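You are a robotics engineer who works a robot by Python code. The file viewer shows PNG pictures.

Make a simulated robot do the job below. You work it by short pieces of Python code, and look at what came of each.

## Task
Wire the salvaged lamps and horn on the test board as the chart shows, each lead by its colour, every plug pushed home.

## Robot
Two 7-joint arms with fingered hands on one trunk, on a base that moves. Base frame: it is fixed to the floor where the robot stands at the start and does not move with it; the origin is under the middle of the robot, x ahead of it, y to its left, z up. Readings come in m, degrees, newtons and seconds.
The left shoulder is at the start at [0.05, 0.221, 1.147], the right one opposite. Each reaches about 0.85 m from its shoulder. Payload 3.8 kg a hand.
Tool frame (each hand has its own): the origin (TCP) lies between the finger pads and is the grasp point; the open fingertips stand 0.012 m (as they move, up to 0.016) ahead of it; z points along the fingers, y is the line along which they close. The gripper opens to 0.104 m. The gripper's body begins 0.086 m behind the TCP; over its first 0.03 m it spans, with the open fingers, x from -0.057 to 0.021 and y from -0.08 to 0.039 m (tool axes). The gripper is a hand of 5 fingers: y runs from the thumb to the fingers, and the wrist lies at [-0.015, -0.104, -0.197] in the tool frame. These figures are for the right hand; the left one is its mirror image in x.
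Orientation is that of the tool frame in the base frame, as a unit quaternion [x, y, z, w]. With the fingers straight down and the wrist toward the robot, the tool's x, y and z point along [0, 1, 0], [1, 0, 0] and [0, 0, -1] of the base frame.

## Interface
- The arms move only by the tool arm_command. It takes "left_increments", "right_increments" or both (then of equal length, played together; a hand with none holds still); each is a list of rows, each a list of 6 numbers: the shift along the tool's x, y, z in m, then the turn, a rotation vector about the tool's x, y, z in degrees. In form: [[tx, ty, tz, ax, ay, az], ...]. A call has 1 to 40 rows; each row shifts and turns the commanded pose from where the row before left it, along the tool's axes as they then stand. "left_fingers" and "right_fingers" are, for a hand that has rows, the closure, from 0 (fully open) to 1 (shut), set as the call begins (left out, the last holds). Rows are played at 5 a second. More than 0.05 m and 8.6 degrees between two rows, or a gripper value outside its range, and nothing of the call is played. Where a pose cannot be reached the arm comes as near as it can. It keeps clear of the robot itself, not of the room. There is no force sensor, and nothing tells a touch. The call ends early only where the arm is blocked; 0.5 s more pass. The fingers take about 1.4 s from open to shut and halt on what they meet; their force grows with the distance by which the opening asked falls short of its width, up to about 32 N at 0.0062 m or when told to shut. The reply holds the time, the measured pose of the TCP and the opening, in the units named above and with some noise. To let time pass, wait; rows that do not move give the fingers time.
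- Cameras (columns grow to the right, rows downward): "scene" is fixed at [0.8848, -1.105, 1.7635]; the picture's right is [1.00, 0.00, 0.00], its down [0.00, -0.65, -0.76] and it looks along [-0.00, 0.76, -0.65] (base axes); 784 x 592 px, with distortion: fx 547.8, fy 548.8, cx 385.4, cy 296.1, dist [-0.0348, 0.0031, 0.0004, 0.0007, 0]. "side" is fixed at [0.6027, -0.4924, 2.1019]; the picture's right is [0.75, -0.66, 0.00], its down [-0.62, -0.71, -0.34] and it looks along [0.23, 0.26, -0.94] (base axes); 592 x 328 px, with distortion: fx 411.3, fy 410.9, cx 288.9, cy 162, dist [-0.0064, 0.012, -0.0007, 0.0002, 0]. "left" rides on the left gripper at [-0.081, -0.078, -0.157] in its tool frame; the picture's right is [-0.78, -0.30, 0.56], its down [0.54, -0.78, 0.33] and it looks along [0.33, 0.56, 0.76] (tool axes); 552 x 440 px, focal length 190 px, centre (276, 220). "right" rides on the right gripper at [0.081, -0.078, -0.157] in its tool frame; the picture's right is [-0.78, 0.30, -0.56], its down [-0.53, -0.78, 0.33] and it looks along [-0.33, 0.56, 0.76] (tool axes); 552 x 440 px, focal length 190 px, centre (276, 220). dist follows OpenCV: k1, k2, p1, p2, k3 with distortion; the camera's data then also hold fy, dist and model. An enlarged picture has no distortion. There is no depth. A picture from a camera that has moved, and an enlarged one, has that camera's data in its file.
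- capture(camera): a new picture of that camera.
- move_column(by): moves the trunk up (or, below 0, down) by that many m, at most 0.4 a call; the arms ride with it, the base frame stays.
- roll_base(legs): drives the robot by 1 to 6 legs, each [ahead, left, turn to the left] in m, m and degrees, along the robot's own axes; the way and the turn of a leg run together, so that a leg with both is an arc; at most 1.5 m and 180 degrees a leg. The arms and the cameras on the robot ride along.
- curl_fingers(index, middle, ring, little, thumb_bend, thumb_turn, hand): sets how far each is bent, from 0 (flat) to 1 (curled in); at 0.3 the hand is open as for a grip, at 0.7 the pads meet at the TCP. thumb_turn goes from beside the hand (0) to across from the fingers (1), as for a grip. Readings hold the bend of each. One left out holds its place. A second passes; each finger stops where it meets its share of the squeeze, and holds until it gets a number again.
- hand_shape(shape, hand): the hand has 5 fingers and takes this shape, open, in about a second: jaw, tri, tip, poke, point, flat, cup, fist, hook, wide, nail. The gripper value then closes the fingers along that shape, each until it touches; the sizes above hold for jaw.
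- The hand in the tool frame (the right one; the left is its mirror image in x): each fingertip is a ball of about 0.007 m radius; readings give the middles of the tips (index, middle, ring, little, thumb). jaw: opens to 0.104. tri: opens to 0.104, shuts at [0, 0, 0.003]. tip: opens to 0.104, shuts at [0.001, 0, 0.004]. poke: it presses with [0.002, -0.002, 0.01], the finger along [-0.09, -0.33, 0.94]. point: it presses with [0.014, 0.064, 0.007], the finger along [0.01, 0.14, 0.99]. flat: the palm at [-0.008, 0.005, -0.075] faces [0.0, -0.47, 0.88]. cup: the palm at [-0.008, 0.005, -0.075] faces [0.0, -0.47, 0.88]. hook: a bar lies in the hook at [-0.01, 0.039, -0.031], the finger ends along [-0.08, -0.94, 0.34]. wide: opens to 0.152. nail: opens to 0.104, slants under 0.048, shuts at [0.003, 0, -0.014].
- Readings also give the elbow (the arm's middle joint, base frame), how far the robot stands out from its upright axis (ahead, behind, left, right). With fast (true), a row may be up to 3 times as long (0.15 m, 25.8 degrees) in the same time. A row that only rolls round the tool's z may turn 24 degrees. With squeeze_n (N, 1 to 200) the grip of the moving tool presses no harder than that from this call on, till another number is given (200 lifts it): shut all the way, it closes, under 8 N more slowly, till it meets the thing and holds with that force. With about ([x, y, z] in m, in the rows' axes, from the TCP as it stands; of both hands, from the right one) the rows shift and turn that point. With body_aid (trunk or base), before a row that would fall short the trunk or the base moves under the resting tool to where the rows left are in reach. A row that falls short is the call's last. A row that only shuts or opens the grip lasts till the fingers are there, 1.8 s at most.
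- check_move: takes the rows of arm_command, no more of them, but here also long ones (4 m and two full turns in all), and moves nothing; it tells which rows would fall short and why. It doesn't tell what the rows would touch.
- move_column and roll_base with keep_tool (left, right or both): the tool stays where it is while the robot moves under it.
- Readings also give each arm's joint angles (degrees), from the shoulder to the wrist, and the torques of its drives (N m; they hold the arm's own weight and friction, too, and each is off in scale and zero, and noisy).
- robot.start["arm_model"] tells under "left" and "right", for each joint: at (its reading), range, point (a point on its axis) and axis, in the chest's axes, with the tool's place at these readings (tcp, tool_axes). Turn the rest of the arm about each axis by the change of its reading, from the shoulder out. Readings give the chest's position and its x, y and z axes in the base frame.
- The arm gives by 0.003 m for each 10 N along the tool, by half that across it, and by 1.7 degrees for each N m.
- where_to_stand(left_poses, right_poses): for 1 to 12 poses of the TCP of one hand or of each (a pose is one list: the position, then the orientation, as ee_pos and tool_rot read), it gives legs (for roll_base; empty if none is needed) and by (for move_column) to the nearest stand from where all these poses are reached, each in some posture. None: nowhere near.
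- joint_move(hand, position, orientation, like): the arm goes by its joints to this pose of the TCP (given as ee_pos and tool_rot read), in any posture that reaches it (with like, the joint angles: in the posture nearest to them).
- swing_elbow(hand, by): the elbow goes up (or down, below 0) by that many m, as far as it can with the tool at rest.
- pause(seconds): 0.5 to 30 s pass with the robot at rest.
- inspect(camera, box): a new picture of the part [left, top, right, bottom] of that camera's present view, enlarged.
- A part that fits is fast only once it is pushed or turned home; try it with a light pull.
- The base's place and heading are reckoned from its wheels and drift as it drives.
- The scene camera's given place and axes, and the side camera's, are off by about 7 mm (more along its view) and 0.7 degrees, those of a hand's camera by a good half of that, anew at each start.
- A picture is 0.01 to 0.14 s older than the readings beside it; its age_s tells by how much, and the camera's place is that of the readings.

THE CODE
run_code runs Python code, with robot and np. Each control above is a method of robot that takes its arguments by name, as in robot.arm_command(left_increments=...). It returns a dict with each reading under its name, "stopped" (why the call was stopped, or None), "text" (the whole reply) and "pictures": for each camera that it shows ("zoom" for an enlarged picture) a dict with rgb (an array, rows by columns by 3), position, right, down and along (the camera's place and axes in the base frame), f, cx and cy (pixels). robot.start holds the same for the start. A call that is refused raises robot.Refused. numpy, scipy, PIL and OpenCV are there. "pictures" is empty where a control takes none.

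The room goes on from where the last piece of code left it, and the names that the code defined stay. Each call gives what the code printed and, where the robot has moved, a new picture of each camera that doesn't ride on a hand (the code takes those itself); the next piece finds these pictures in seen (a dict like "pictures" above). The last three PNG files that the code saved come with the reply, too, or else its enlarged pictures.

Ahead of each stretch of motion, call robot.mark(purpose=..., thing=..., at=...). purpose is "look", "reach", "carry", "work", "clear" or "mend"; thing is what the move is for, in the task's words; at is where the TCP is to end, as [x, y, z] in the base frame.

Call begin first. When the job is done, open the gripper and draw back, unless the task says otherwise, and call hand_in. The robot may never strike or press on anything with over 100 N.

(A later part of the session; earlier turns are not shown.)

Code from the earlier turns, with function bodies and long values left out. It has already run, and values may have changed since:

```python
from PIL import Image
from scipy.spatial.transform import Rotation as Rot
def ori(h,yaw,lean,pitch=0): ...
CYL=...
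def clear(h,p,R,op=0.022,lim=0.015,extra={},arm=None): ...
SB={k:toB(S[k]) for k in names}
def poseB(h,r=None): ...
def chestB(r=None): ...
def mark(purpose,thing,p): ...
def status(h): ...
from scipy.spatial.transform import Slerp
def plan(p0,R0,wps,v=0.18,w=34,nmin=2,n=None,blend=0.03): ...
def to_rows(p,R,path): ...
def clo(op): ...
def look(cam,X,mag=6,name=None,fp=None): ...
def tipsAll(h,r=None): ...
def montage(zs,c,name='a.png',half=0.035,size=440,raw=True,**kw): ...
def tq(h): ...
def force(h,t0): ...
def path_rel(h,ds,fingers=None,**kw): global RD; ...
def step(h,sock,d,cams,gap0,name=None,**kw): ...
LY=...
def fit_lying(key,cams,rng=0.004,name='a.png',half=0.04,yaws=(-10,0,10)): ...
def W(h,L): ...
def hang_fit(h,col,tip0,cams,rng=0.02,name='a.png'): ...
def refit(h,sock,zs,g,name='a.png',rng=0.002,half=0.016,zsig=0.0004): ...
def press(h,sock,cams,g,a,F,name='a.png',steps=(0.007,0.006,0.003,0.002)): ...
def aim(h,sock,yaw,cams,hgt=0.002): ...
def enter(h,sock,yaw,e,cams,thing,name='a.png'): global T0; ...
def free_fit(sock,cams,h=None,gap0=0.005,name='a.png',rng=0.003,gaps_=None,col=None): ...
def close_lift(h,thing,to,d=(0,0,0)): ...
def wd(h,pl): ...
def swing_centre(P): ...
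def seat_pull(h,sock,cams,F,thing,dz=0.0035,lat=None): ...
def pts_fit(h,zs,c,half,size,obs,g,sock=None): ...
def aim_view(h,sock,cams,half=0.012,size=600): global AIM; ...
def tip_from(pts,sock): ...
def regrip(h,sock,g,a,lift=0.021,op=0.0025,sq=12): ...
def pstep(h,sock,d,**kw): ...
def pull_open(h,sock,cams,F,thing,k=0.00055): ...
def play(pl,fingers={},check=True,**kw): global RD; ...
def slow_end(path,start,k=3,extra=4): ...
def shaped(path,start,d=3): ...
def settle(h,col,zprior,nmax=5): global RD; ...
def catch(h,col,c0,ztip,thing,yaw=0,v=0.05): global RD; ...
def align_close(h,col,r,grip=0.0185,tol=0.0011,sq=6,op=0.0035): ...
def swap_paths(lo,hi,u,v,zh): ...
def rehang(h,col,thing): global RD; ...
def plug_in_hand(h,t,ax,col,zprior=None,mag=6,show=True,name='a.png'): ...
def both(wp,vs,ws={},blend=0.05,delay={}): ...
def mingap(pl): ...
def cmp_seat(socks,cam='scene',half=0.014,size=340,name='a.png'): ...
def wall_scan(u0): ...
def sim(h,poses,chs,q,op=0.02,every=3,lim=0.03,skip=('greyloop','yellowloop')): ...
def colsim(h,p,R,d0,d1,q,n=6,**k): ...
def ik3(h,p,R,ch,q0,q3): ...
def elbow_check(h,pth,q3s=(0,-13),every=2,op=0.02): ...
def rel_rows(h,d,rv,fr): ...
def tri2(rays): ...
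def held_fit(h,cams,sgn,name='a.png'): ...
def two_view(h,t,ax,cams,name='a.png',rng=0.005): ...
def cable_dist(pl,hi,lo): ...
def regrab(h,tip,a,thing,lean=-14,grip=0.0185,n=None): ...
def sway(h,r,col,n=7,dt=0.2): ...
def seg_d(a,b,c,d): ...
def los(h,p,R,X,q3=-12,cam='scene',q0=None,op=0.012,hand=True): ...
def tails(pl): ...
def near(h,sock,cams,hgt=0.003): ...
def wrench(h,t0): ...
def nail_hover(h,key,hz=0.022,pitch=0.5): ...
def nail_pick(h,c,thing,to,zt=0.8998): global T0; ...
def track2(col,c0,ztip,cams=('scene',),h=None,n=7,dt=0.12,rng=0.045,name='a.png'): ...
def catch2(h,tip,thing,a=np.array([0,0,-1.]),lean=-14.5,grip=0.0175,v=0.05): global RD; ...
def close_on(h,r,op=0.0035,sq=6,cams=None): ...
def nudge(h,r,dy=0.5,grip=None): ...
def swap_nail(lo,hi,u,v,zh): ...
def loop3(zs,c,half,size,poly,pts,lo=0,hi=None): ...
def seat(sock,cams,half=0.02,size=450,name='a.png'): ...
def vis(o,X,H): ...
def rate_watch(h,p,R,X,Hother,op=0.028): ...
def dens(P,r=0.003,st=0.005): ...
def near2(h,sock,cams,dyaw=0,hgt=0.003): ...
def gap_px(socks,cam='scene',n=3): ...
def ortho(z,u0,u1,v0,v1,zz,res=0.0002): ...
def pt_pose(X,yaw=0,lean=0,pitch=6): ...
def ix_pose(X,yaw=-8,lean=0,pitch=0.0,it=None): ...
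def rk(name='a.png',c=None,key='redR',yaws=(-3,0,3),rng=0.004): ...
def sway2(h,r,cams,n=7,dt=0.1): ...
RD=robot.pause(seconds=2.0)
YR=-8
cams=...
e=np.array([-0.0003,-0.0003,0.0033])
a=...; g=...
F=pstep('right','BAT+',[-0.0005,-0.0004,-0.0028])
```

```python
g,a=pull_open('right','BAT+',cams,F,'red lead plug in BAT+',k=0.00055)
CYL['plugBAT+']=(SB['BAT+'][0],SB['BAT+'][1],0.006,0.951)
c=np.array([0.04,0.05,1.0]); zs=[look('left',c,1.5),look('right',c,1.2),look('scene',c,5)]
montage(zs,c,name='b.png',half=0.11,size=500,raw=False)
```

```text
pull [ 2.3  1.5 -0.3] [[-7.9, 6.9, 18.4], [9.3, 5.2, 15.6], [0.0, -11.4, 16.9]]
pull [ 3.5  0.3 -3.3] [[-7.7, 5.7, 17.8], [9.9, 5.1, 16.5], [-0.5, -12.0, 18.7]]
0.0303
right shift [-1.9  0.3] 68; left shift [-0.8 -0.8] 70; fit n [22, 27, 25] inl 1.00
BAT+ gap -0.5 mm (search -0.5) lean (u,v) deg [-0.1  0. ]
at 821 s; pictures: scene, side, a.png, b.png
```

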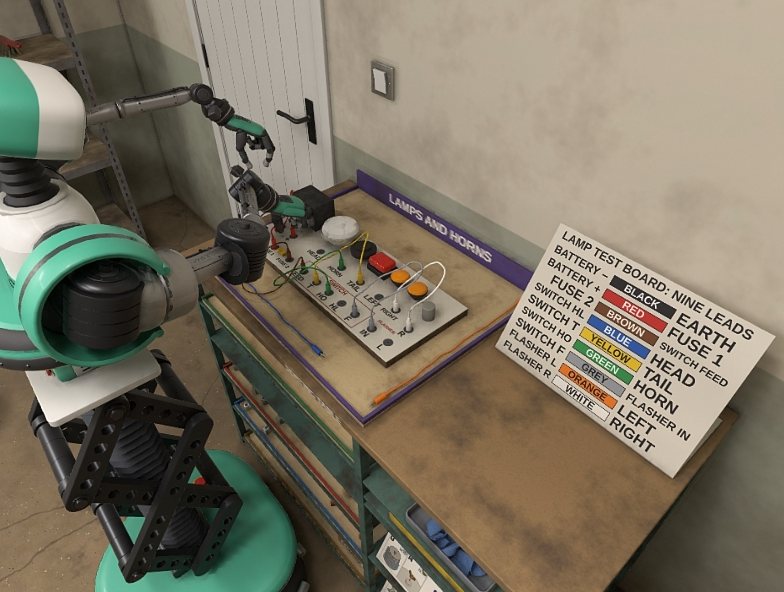

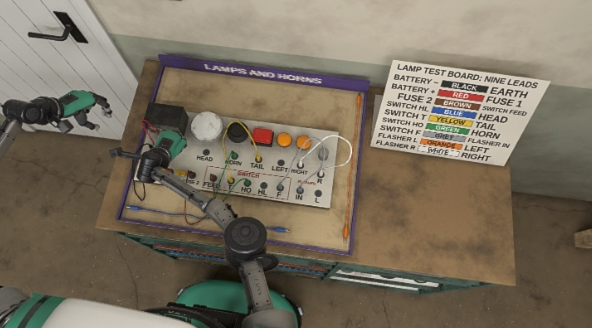

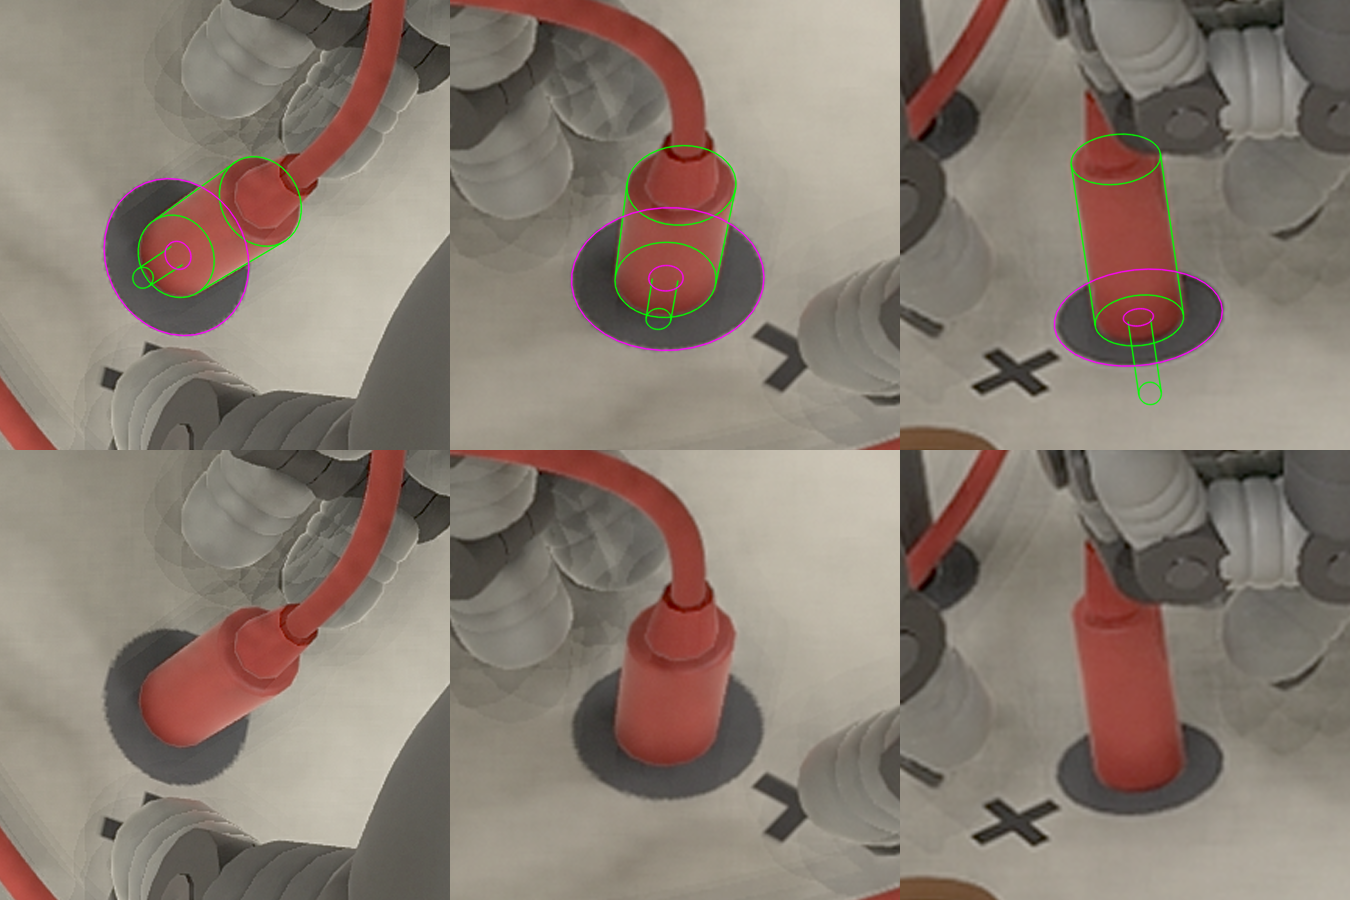

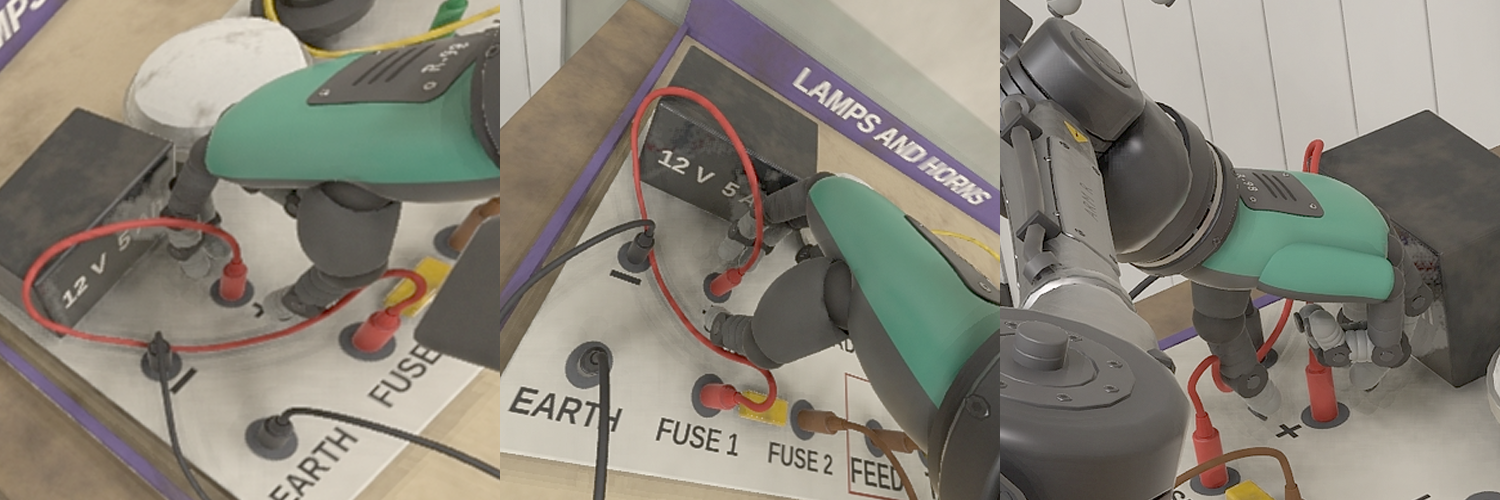

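```python
print([k for k in LY]); a0=np.array([0,-1.,0]); LY['orF']=(np.array([0.6164,-0.129,0.899]),a0)
LY['orF']=fit_lying('orF',['scene','side'],rng=0.004,name='a.png',yaws=(-6,-3,0,3,6))
cc=np.array([0.6,-0.09,0.9]); zs=[look('side',cc,6),look('scene',cc,6)]
Image.fromarray(np.hstack([ortho(z,0.53,0.65,-0.17,0.0,0.9015,0.0002) for z in zs])).save('b.png')
ITn=np.array([0.0007,0.05,0.004])
for nm,(p,R) in {'hook':ix_pose([0.624,-0.138,0.9015],-85,0,0,ITn),'pick-100':(np.array([0.585,-0.105,0.887]),ori('right',-100,0)),'pick-110':(np.array([0.58,-0.105,0.887]),ori('right',-110,0))}.items():
    for q3 in(-12,-35,-60):
        q,e,P=ik3('right',p,R,chestB(),[10,30,q3,100,-20,-70,110],q3); print(nm,q3,q.round(0),round(e,4),P[3].round(3),round(np.linalg.norm(P[5]-P[1]),3),clear('right',p,R,0.03,lim=0.03,arm=P)[-3:])
```

```text
['brownR', 'greyR', 'blueR', 'yellowR', 'whiteR', 'greenR', 'redR', 'greenL', 'redL', 'whiteL']
fit n [51, 39] inl 0.95
orF tip [ 0.6194 -0.1294  0.8991] axis [ 0.017 -0.999  0.033] yaw -89.0 centre [ 0.6189 -0.103   0.8982]
hook -12 [  -2.   21.  -12.  122.  -20. -118.   90.] 0.0 [ 0.581 -0.462  1.004] 0.352 [(29, 'idxtip', 'rimR'), (29, 'ring', 'rimF'), (30, 'mid', 'rimR')]
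hook -35 [  13.   50.  -35.  122.   15. -119.  122.] 0.0 [ 0.695 -0.409  1.087] 0.352 [(29, 'idxtip', 'rimR'), (29, 'ring', 'rimF'), (30, 'mid', 'rimR')]
hook -60 [  34.   61.  -60.  122.   32. -113.  137.] 0.0 [ 0.726 -0.371  1.15 ] 0.352 [(29, 'idxtip', 'rimR'), (29, 'ring', 'rimF'), (30, 'mid', 'rimR')]
pick-100 -12 [   8.   17.  -12.  107.  -20. -121.  100.] 0.0 [ 0.562 -0.41   1.005] 0.418 [(26, 'mid', 'rimF'), (27, 'ring', 'table'), (28, 'lit', 'tray')]
pick-100 -35 [  20.   41.  -35.  107.   15. -122.  127.] 0.0 [ 0.662 -0.375  1.069] 0.418 [(26, 'mid', 'rimF'), (27, 'ring', 'table'), (28, 'lit', 'tray')]
pick-100 -60 [  39.   53.  -60.  107.   36. -115.  144.] 0.0 [ 0.701 -0.341  1.133] 0.418 [(26, 'mid', 'rimF'), (27, 'ring', 'table'), (28, 'lit', 'tray')]
pick-110 -12 [  11.   15.  -12.  103.  -20. -126.  108.] 0.0 [ 0.552 -0.394  1.006] 0.434 [(24, 'idxtip', 'rimR'), (27, 'ring', 'table'), (28, 'lit', 'tray')]
pick-110 -35 [  23.   38.  -35.  103.   18. -126.  136.] 0.0 [ 0.65  -0.363  1.065] 0.434 [(24, 'idxtip', 'rimR'), (27, 'ring', 'table'), (28, 'lit', 'tray')]
pick-110 -60 [  41.   50.  -60.  103.   41. -118.  152.] 0.0 [ 0.691 -0.329  1.129] 0.434 [(24, 'idxtip', 'rimR'), (27, 'ring', 'table'), (28, 'lit', 'tray')]
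at 821 s; pictures: a.png, b.png
```

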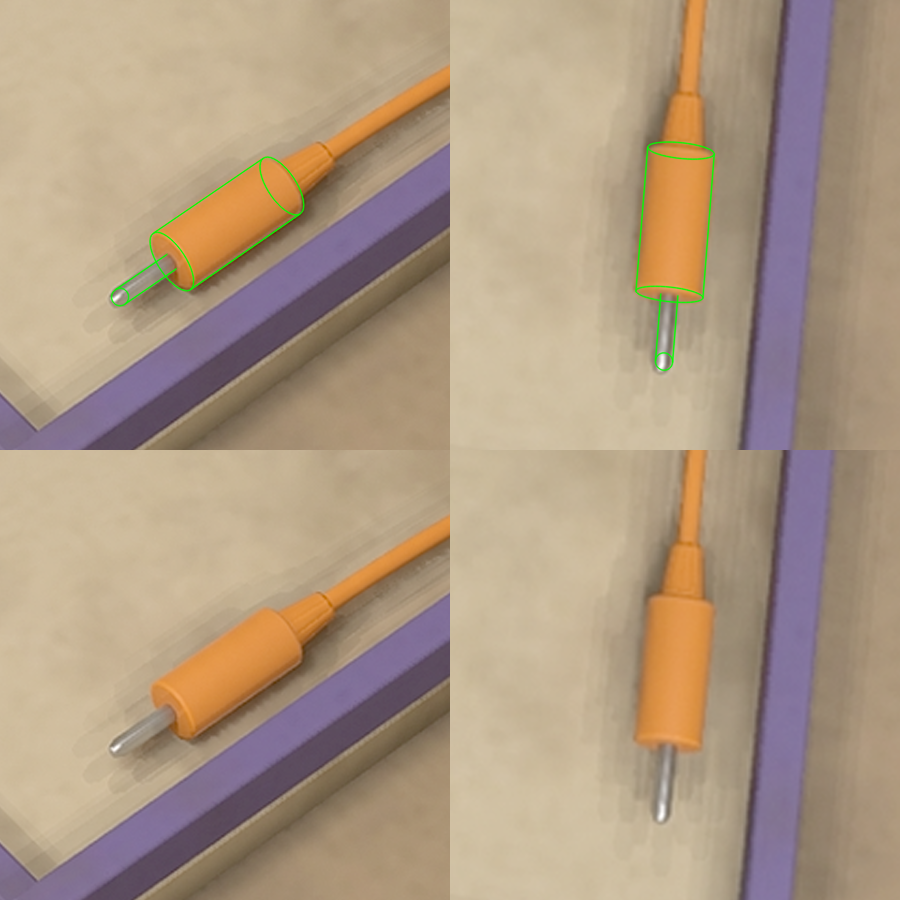

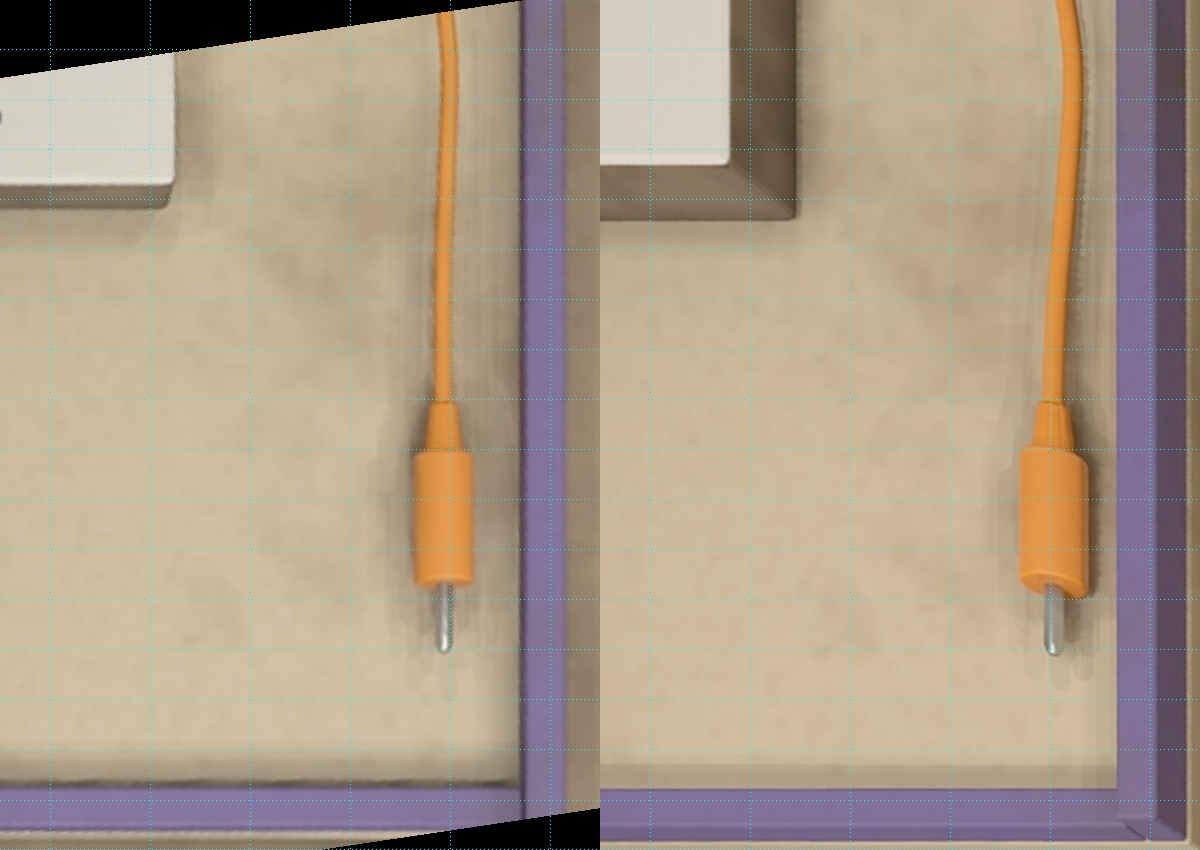

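```python
pr0,Rr0=poseB('right'); ITn=np.array([0.0006,0.054,0.0045])
hov,Rh=ix_pose([0.6245,-0.141,0.93],-90,-15,0,ITn)
wp={'right':[(pr0+[0.012,-0.001,0.045],Rr0),(np.array([0.115,0.055,1.08]),ori('right',-6,6)),(np.array([0.22,0.03,1.155]),ori('right',-15,-2)),(np.array([0.43,-0.06,1.14]),ori('right',-50,-18)),(hov+[-0.01,0.01,0.09],ori('right',-84,-18)),(hov,Rh)],
    'left':W('left',[((-0.07,0.07,1.16),(-14,-10,0)),((0.05,0.06,1.18),(-6,-13,0)),((0.27,0.055,1.167),(0,-15,0))])}
pR=slow_end(plan(*poseB('right'),wp['right'],v=0.16,w=34,blend=0.05),poseB('right'),k=2,extra=2); pL=[poseB('left')]*6+plan(*poseB('left'),wp['left'],v=0.10,w=30,blend=0.05)
n=max(len(pL),len(pR)); pl={'left':pL+[pL[-1]]*(n-len(pL)),'right':pR+[pR[-1]]*(n-len(pR))}; print(n); m=mingap(pl)
print([clear('right',*x,0.03,lim=0.012) for x in pl['right'][:7]])
for q3 in(-20,-45,-70):
    q=RD['right_joint angles']; out=[]
    for p,R in pR[::4]+[ix_pose([0.626,-0.125,0.9015],-90,-15,0,ITn),(np.array([0.583,-0.106,0.887]),ori('right',-97,-13))]:
        q,e,P=ik3('right',p,R,chestB(),q,q3); out.append((int(q[5]),int(q[6]),round(P[3][2],2)))
    print(q3,out)
ext=[ix_pose([0.626,-0.125,0.9015],-90,-15,0,ITn),(np.array([0.583,-0.106,0.887]),ori('right',-97,-13))]
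print(robot.check_move(right_increments=to_rows(*poseB('right'),pR+ext),left_increments=to_rows(*poseB('left'),(pl['left']+[pL[-1]]*5)[:len(pR)+2]))['text'][:600])
```

```text
31
min gap 0.038 dist [0.21, 0.2, 0.21, 0.25, 0.3, 0.34, 0.38, 0.41, 0.43, 0.45, 0.47, 0.49, 0.49, 0.47, 0.44, 0.43]
[[(6, 'idxtip', 'plugBAT+'), (9, 'idx', 'plugBAT+')], [(8, 'idxtip', 'plugBAT+')], [], [], [], [], []]
-20 [(-64, 49, np.float64(1.12)), (-84, 38, np.float64(1.14)), (-103, 29, np.float64(1.12)), (-113, 31, np.float64(1.07)), (-127, 59, np.float64(1.04)), (-127, 98, np.float64(1.05)), (-118, 118, np.float64(1.05)), (-116, 119, np.float64(1.05)), (-111, 117, np.float64(1.03)), (-113, 118, np.float64(1.02))]
-45 [(-70, 62, np.float64(1.12)), (-91, 53, np.float64(1.15)), (-110, 55, np.float64(1.15)), (-122, 76, np.float64(1.13)), (-122, 107, np.float64(1.16)), (-120, 131, np.float64(1.16)), (-115, 144, np.float64(1.14)), (-113, 144, np.float64(1.13)), (-110, 142, np.float64(1.12)), (-112, 142, np.float64(1.1))]
-70 [(-70, 76, np.float64(1.15)), (-88, 69, np.float64(1.2)), (-102, 77, np.float64(1.24)), (-109, 100, np.float64(1.24)), (-110, 122, np.float64(1.25)), (-113, 141, np.float64(1.22)), (-110, 154, np.float64(1.19)), (-109, 155, np.float64(1.18)), (-106, 153, np.float64(1.17)), (-107, 155, np.float64(1.15))]
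every row is in reach
left fingertips at the last pose, as now bent (base frame): [[0.791, -0.07, 1.161], [0.78, -0.057, 1.157], [0.739, -0.051, 1.211], [0.729, -0.041, 1.213], [0.752, -0.091, 1.16]]
right fingertips at the last pose, as now bent (base frame): [[0.864, -0.433, 0.883], [0.85, -0.442, 0.879], [0.81, -0.434, 0.933], [0.798, -0.44, 0.937], [0.833, -0.399, 0.882]]
at 821 s; pictures: scene, side
```

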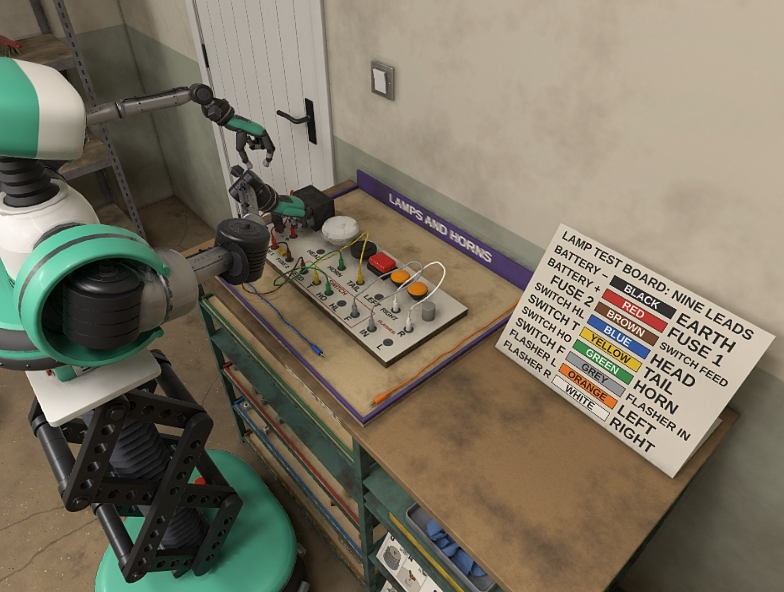

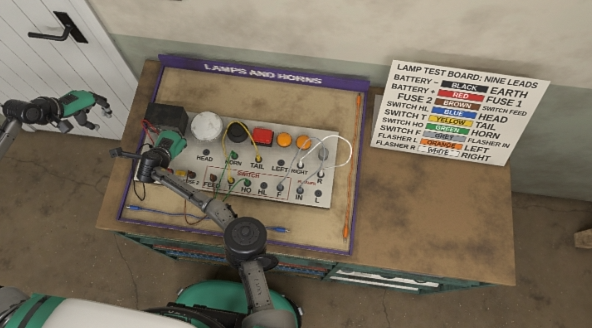

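```python
wp={'right':[(pr0+[0.012,-0.001,0.045],Rr0),(np.array([0.115,0.055,1.08]),ori('right',-6,4,3)),(np.array([0.22,0.035,1.15]),ori('right',-14,-8,12)),(np.array([0.44,-0.04,1.135]),ori('right',-45,-28,16)),(hov+[-0.01,0.02,0.085],ori('right',-82,-25,4)),(hov,Rh)],
    'left':W('left',[((-0.105,0.075,1.16),(-16,-10,0)),((0.03,0.06,1.18),(-8,-13,0)),((0.27,0.055,1.167),(0,-15,0))])}
pR=slow_end(plan(*poseB('right'),wp['right'],v=0.16,w=34,blend=0.05),poseB('right'),k=2,extra=2); pL=[poseB('left')]*1+plan(*poseB('left'),wp['left'],v=0.09,w=30,blend=0.05)
n=max(len(pL),len(pR)); pl={'left':pL+[pL[-1]]*(n-len(pL)),'right':pR+[pR[-1]]*(n-len(pR))}; print(n); m=mingap(pl)
if m>0.04:
    mark('reach','orange lead plug',hov-[0,0,0.028])
    if play(pl,fingers={'left':clo(0.05)}):
        RD=robot.hand_shape(shape='nail',hand='right'); status('left'); status('right'); T=np.array(tipsAll('right')); print(T.round(4))
        tipG,aG=fit_lying('orF',['right'],name=None,rng=0.004,yaws=(-3,0,3))
        c=np.array([0.62,-0.125,0.912]); zs=[look(k,c,6 if k!='right' else 3.5) for k in('right','scene','side')]
        montage(zs,c,half=0.045,size=460,plugs=[(tipG,aG)],balls=[T[0],T[4]],raw=False)
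```

```text
30
min gap 0.062 dist [0.21, 0.2, 0.22, 0.25, 0.28, 0.3, 0.33, 0.36, 0.39, 0.41, 0.44, 0.46, 0.46, 0.45, 0.43]
left p [0.2696 0.0542 1.1659] q [95.6, 30.6, -83.1, 96.8, 64.7, -72.4, 74.2] elb [-0.082 -0.204  1.302] op 0.0483 tips [-0.0092, 0.0317, 0.0037] [-0.0002, -0.0325, 0.0032] stop None
right p [ 0.571  -0.1403  0.9349] q [55.8, 68.7, -85.1, 131.8, 33.5, -106.5, 159.3] elb [ 0.744 -0.36   1.205] op 0.0954 tips [0.0004, 0.0554, 0.0037] [-0.0006, -0.0594, 0.0017] stop None
[[ 0.6263 -0.1387  0.9313]
 [ 0.5677 -0.1601  0.9759]
 [ 0.5638 -0.1793  0.9818]
 [ 0.5623 -0.1914  0.985 ]
 [ 0.5116 -0.1406  0.9331]]
fit n [47] inl 0.91
orF tip [ 0.6173 -0.1296  0.9001] axis [-0.023 -0.999  0.031] yaw -91.3 centre [ 0.6179 -0.1031  0.8993]
at 829 s; pictures: scene, side, a.png
```

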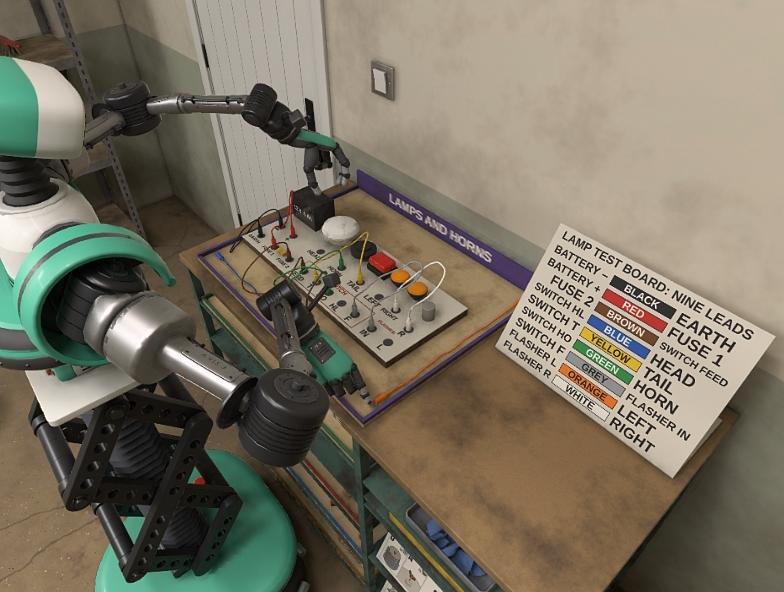

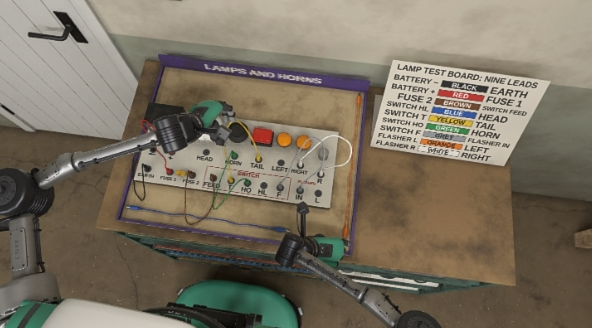

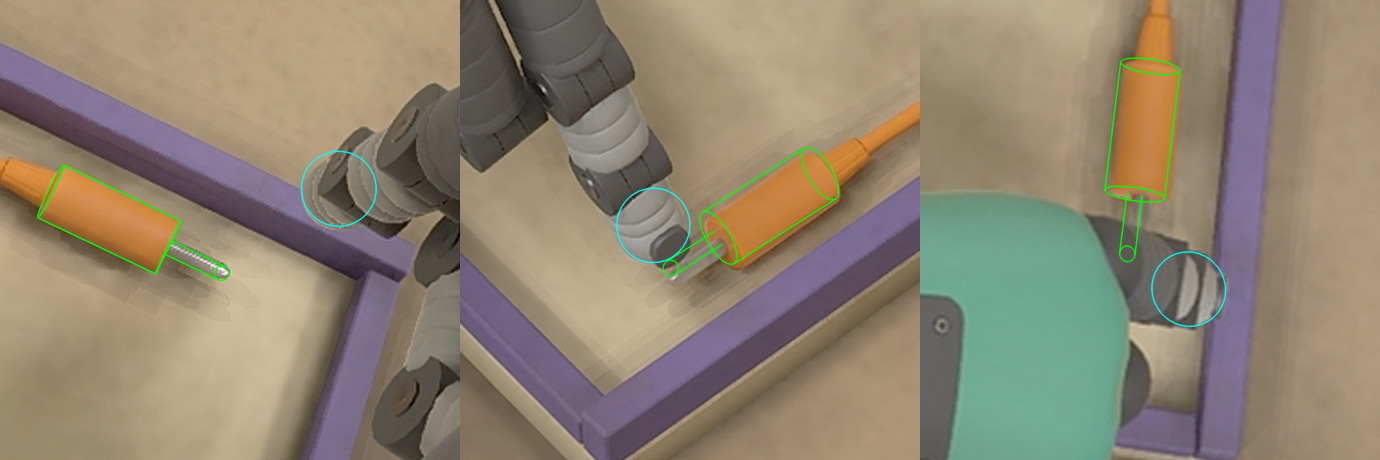

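```python
T0=tq('right'); t=np.array(tipsAll('right'))[0]; d=np.array([0.6247,-0.1385,0.9018])-t
mark('work','orange lead plug: hook it away from the rim',poseB('right')[0]+d+[0,0.014,0])
path_rel('right',[d*[0.6,0.5,0.3],d*[0.4,0.5,0.33],d*[0,0,0.25],d*[0,0,0.12]+[0,0.001,0],[0,0.004,0],[0,0.005,0],[-0.0004,0.004,0]])
def rk(name='a.png',off=(-0.005,0.012,0.003),cams=('right','scene','side'),f=0):
    T=np.array(tipsAll('right')); print('tip',T[f].round(4),RD['right_fingertips'][f],'F',force('right',T0).round(1),RD['right_joint angles'])
    c=T[f]+off; zs=[look(k,c,6 if k!='right' else 4.5) for k in cams]
    montage(zs,c,name=name,half=0.035,size=460,balls=[T[f]],raw=False); return zs,c
rk();
```

```text
tip [ 0.6247 -0.1248  0.9034] [0.0003, 0.055, 0.003] F [-0.5  0.5 -2.2] [53.7, 65.1, -85.9, 125.9, 30.9, -103.7, 159.2]
at 831 s; pictures: scene, side, a.png
```

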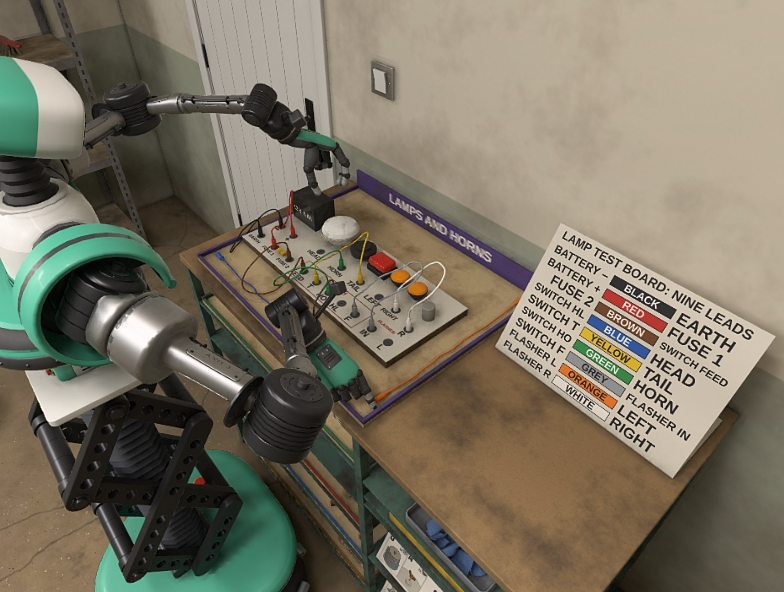

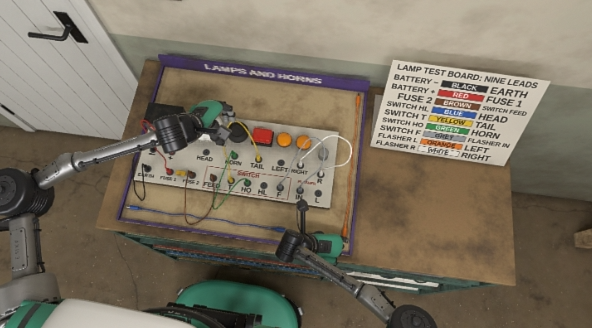

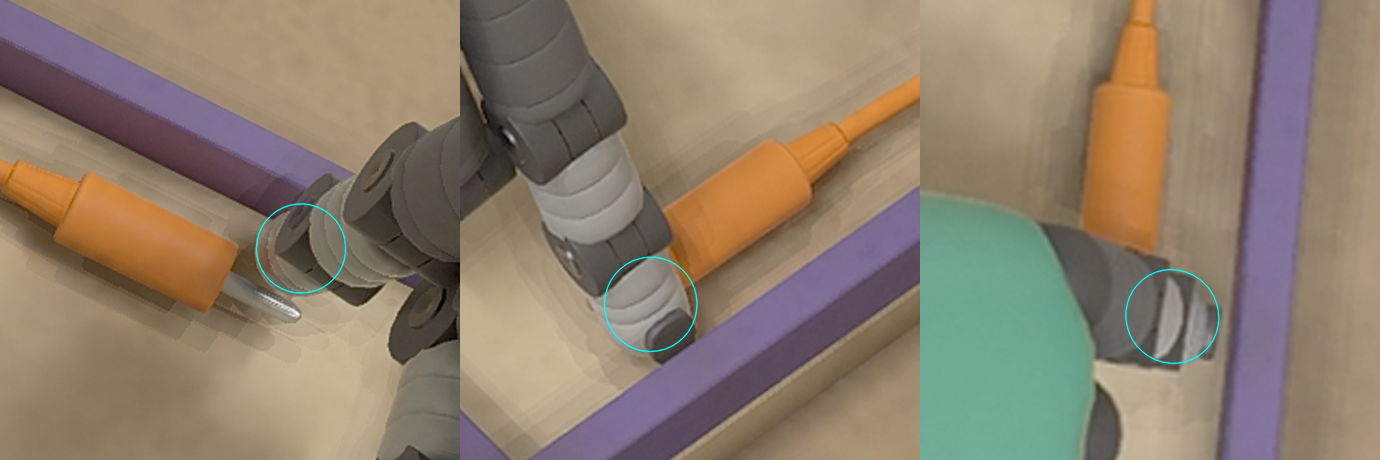

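```python
fr=np.array([0.6,1,1.2,1.2,1,0.6]); fr/=fr.sum()
path_rel('right',[np.array([-0.022,0.006,0])*f for f in fr],fingers=clo(0.052))
rk(name='b.png')
t=np.array(tipsAll('right'))[0]; a0=np.array([-np.sin(np.radians(15)),-np.cos(np.radians(15)),0]); LY['orF']=(np.array([t[0]-0.0105,t[1]-0.003,0.899]),a0)
LY['orF']=fit_lying('orF',['right','scene'],rng=0.006,name='a.png',yaws=(-10,-5,0,5,10))
```

```text
tip [ 0.58   -0.1234  0.9163] [0.0001, 0.0331, -0.0112] F [ 0.5  0.4 -2.1] [55.5, 60.6, -87.3, 124.4, 31.9, -106.3, 161.0]
fit n [18, 23] inl 0.90
orF tip [ 0.5754 -0.1332  0.8998] axis [-0.17  -0.985  0.033] yaw -99.8 centre [ 0.5799 -0.1071  0.8989]
at 834 s; pictures: scene, side, b.png, a.png
```

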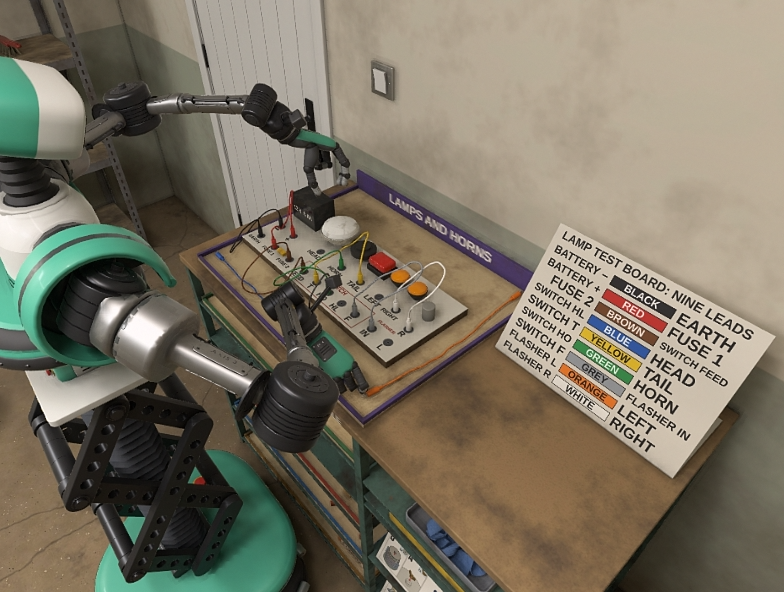

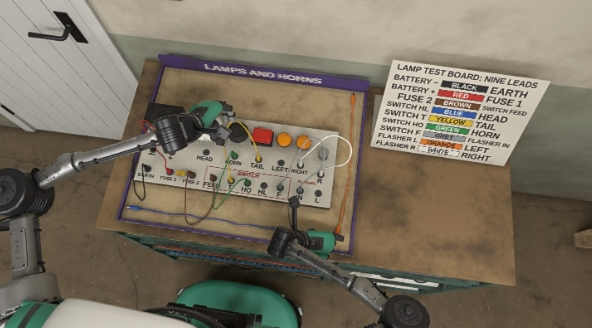

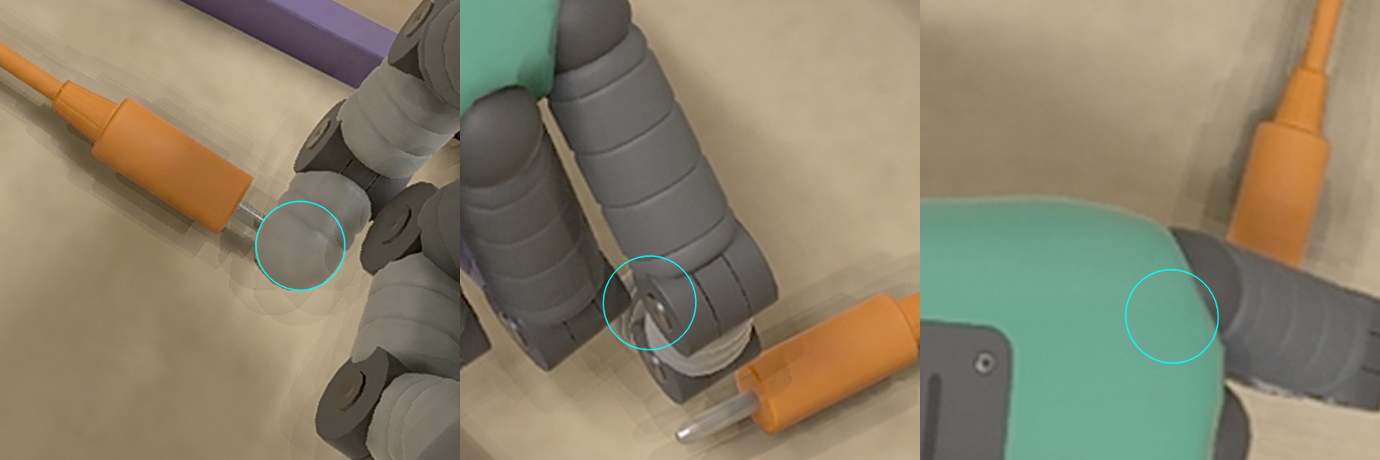

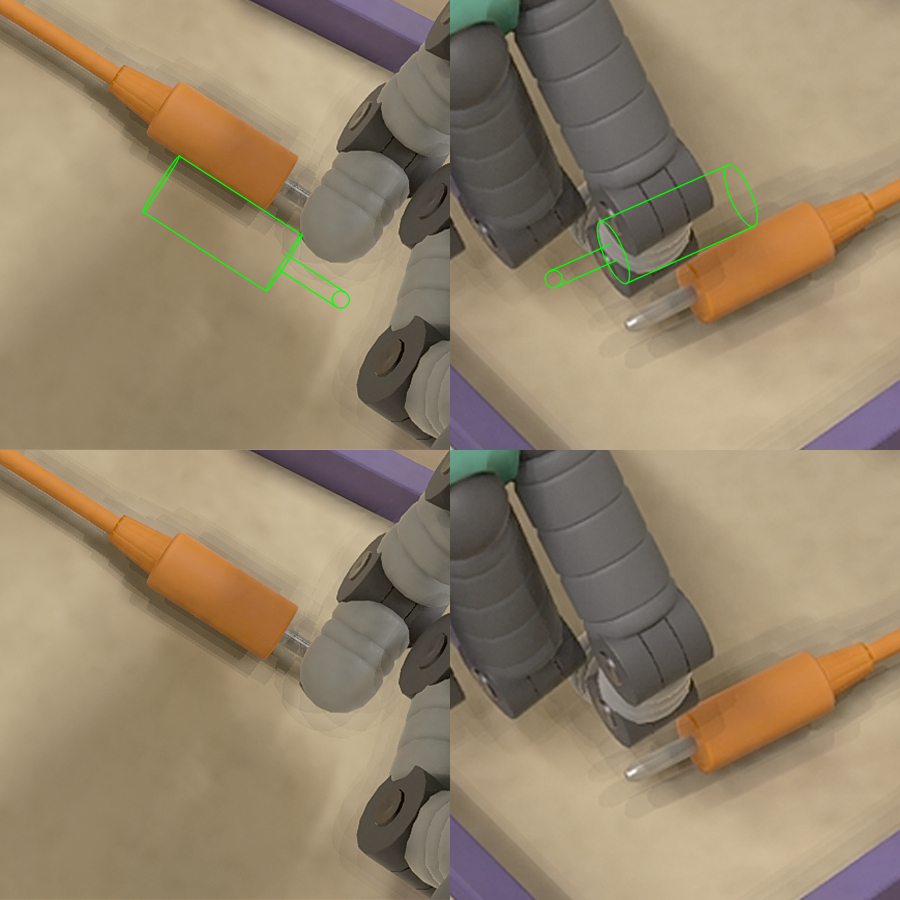

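```python
a0=np.array([-0.17,-0.985,0]); LY['orF']=(np.array([0.588,-0.129,0.899]),a0)
LY['orF']=fit_lying('orF',['right','scene'],rng=0.005,name='a.png',yaws=(-5,0,5))
print(fit_lying('orF',['right'],rng=0.003,name=None,yaws=(-3,0,3)))
cc=np.array([0.6,-0.11,0.9]); zs=[look('side',cc,6),look('right',cc,3)]
Image.fromarray(np.hstack([ortho(z,0.54,0.65,-0.17,-0.05,0.9015,0.0002) for z in zs])).save('b.png')
```

```text
fit n [38, 44] inl 0.93
orF tip [ 0.5912 -0.1281  0.8985] axis [-0.152 -0.988  0.004] yaw -98.7 centre [ 0.5953 -0.1019  0.8984]
fit n [43] inl 0.96
orF tip [ 0.5909 -0.1278  0.8989] axis [-0.14  -0.99  -0.018] yaw -98.1 centre [ 0.5946 -0.1016  0.8994]
(array([ 0.5909, -0.1278,  0.8989]), array([-0.1405, -0.9899, -0.0181]))
at 834 s; pictures: a.png, b.png
```

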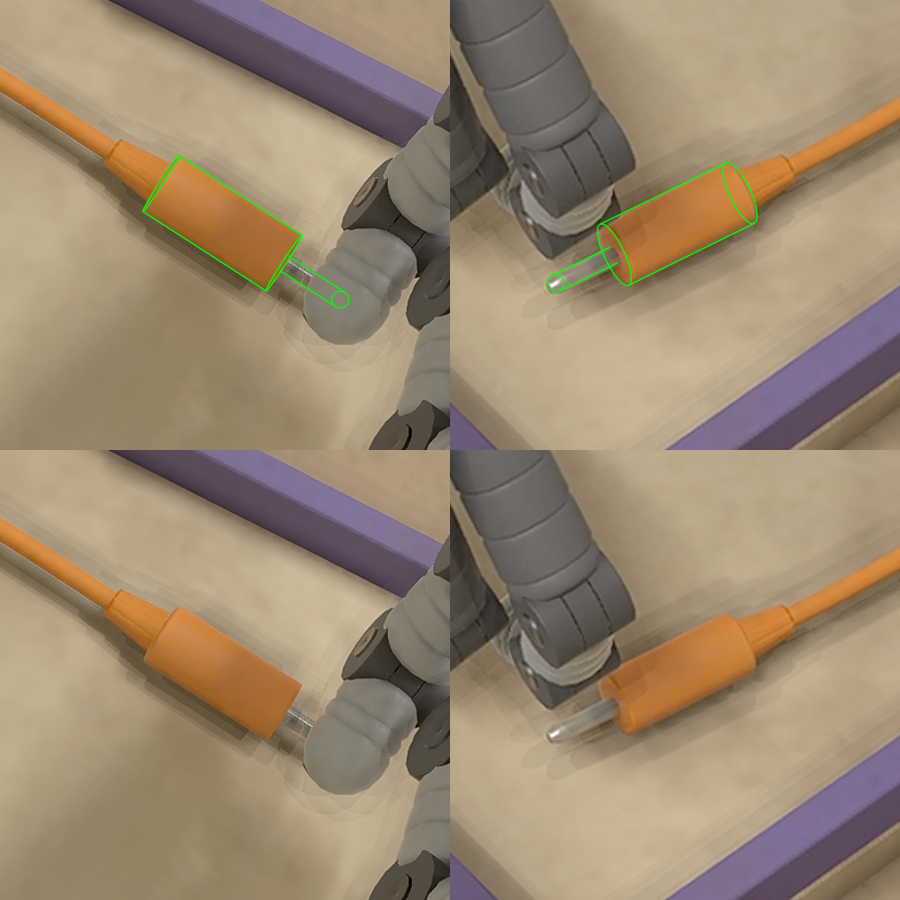

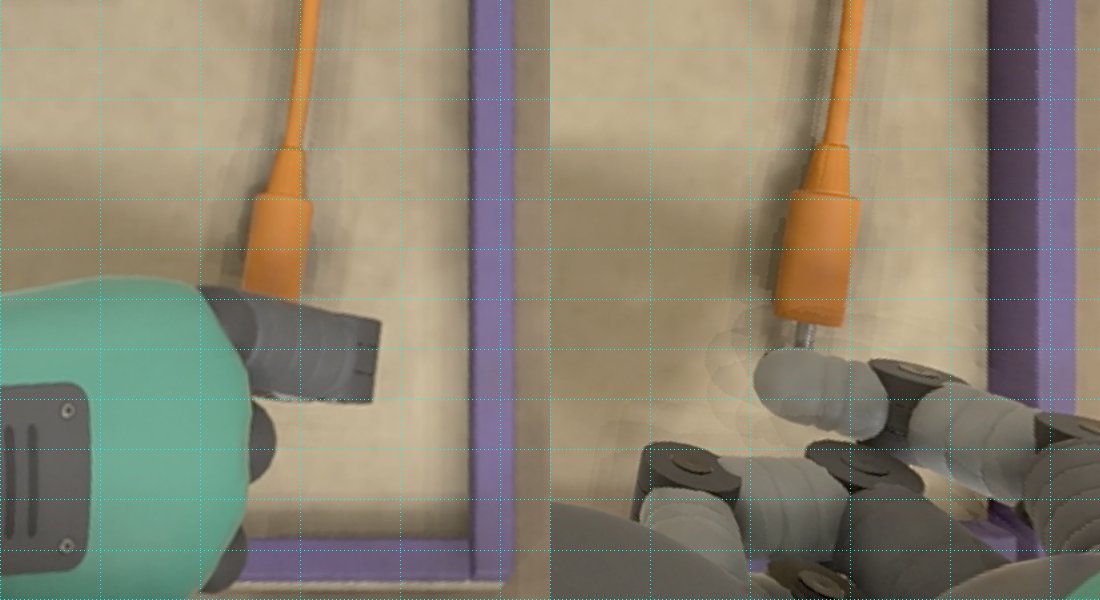

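```python
cO=np.array([0.5948,-0.1022,0.899]); Rn=ori('right',-95,-12,0); yv=Rn[:,1]
it=np.array([0.002,0.0178,-0.014]); hov=cO+yv*0.0142+[0,0,0.018]-Rn@it; st=poseB('right')
pth=plan(*st,[((st[0]+hov)/2+[0,0,0.005],ori('right',-92,-14)),(hov,Rn)],v=0.05,w=20,blend=0.02,nmin=6)
mark('reach','orange lead plug',hov-[0,0,0.017])
print(play({'right':pth},fingers={'right':clo(0.022)},squeeze_n=5)); status('right'); T=np.array(tipsAll('right')); print(T[[0,4]].round(4))
tipG,aG=fit_lying('orF',['right'],name=None,rng=0.003,yaws=(-3,0,3))
c=cO+[0.008,0,0.01]; zs=[look(k,c,6 if k!='right' else 3.5) for k in('right','scene','left')]
montage(zs,c,half=0.045,size=460,plugs=[(tipG,aG)],balls=[T[0],T[4]],raw=False)
```

```text
True
right p [ 0.5924 -0.1003  0.9033] q [56.2, 62.9, -83.9, 117.3, 37.1, -103.7, 156.6] elb [ 0.731 -0.34   1.19 ] op 0.0222 tips [0.0022, 0.0176, -0.0129] [0.0019, -0.0194, -0.0155] stop None
[[ 0.6099 -0.1024  0.9164]
 [ 0.573  -0.0999  0.9188]]
fit n [52] inl 0.93
orF tip [ 0.5919 -0.1278  0.8997] axis [-0.142 -0.99  -0.002] yaw -98.1 centre [ 0.5957 -0.1016  0.8998]
at 836 s; pictures: scene, side, a.png
```

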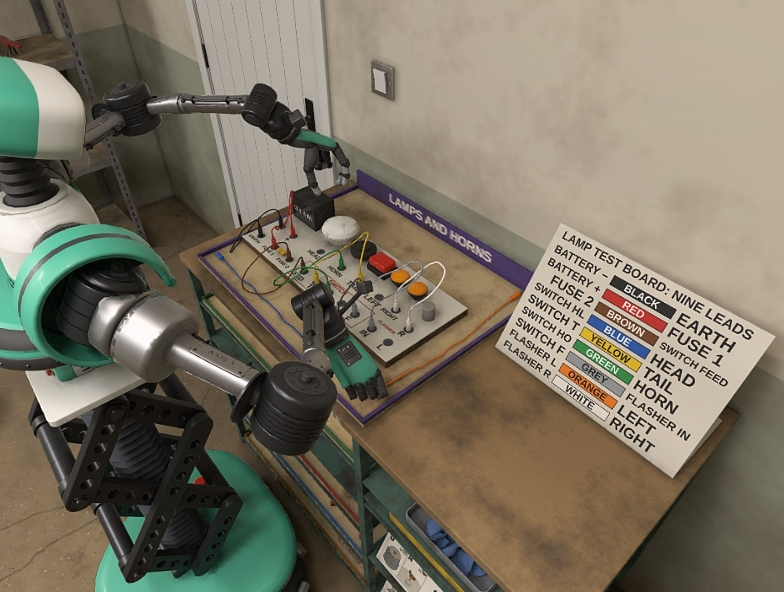

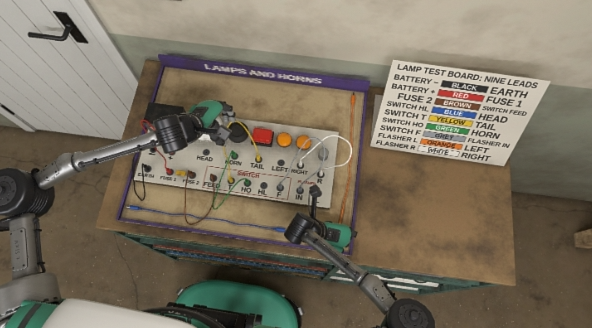

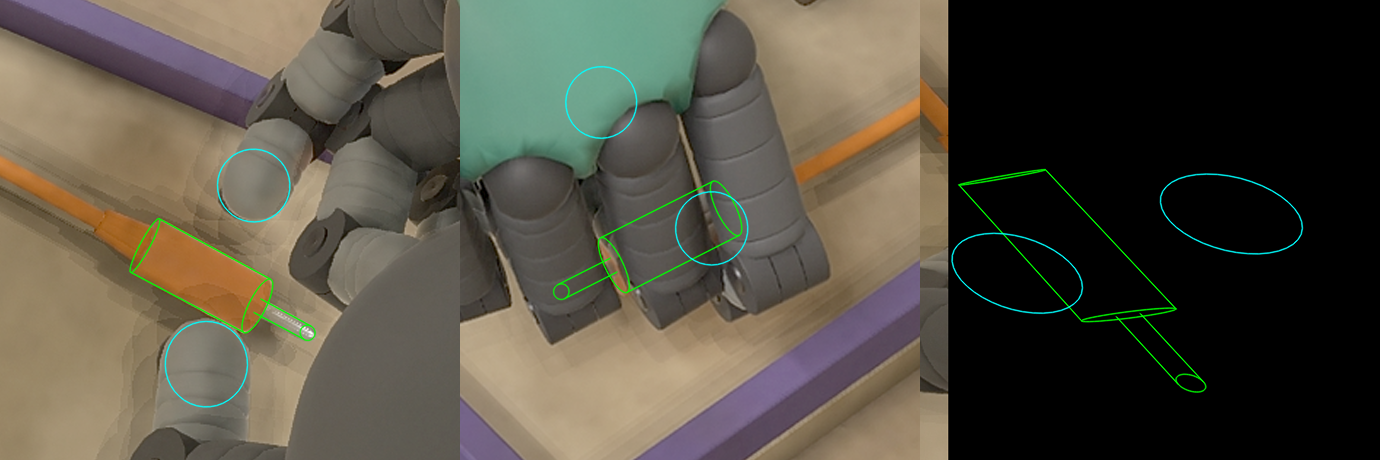

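```python
cO=np.array([0.5957,-0.1018,0.899]); Rn=ori('right',-96,-8,2.2); yv=Rn[:,1]*[1,1,0]; it=np.array(RD['right_fingertips'][0]); T0=tq('right')
end=np.r_[(cO+yv*0.0139)[:2],0.8999]-Rn@it; st=poseB('right')
sl=Slerp([0,1],Rot.from_matrix([st[1],Rn])); pth=[(st[0]+(end-st[0])*[w,w,s],sl(w).as_matrix()) for s,w in((0.25,0.6),(0.58,1),(0.85,1),(1,1))]
print(play({'right':pth})); T=np.array(tipsAll('right')); F=force('right',T0); print(T[[0,4]].round(4),F.round(1),RD['right_fingertips'])
c=cO+[0.008,0,0.005]; montage([look(k,c,6 if k!='right' else 4) for k in('right','scene','side')],c,half=0.04,size=460,balls=[T[0],T[4]],raw=False)
```

```text
True
[[ 0.6084 -0.1034  0.8997]
 [ 0.5703 -0.0997  0.9016]] [-1.8  1.1  1. ] [[0.0016, 0.0188, -0.0122], [-0.0089, -0.0042, -0.0472], [-0.025, -0.0072, -0.0549], [-0.0363, -0.0089, -0.0617], [0.0019, -0.0194, -0.0155]]
at 837 s; pictures: scene, side, a.png
```

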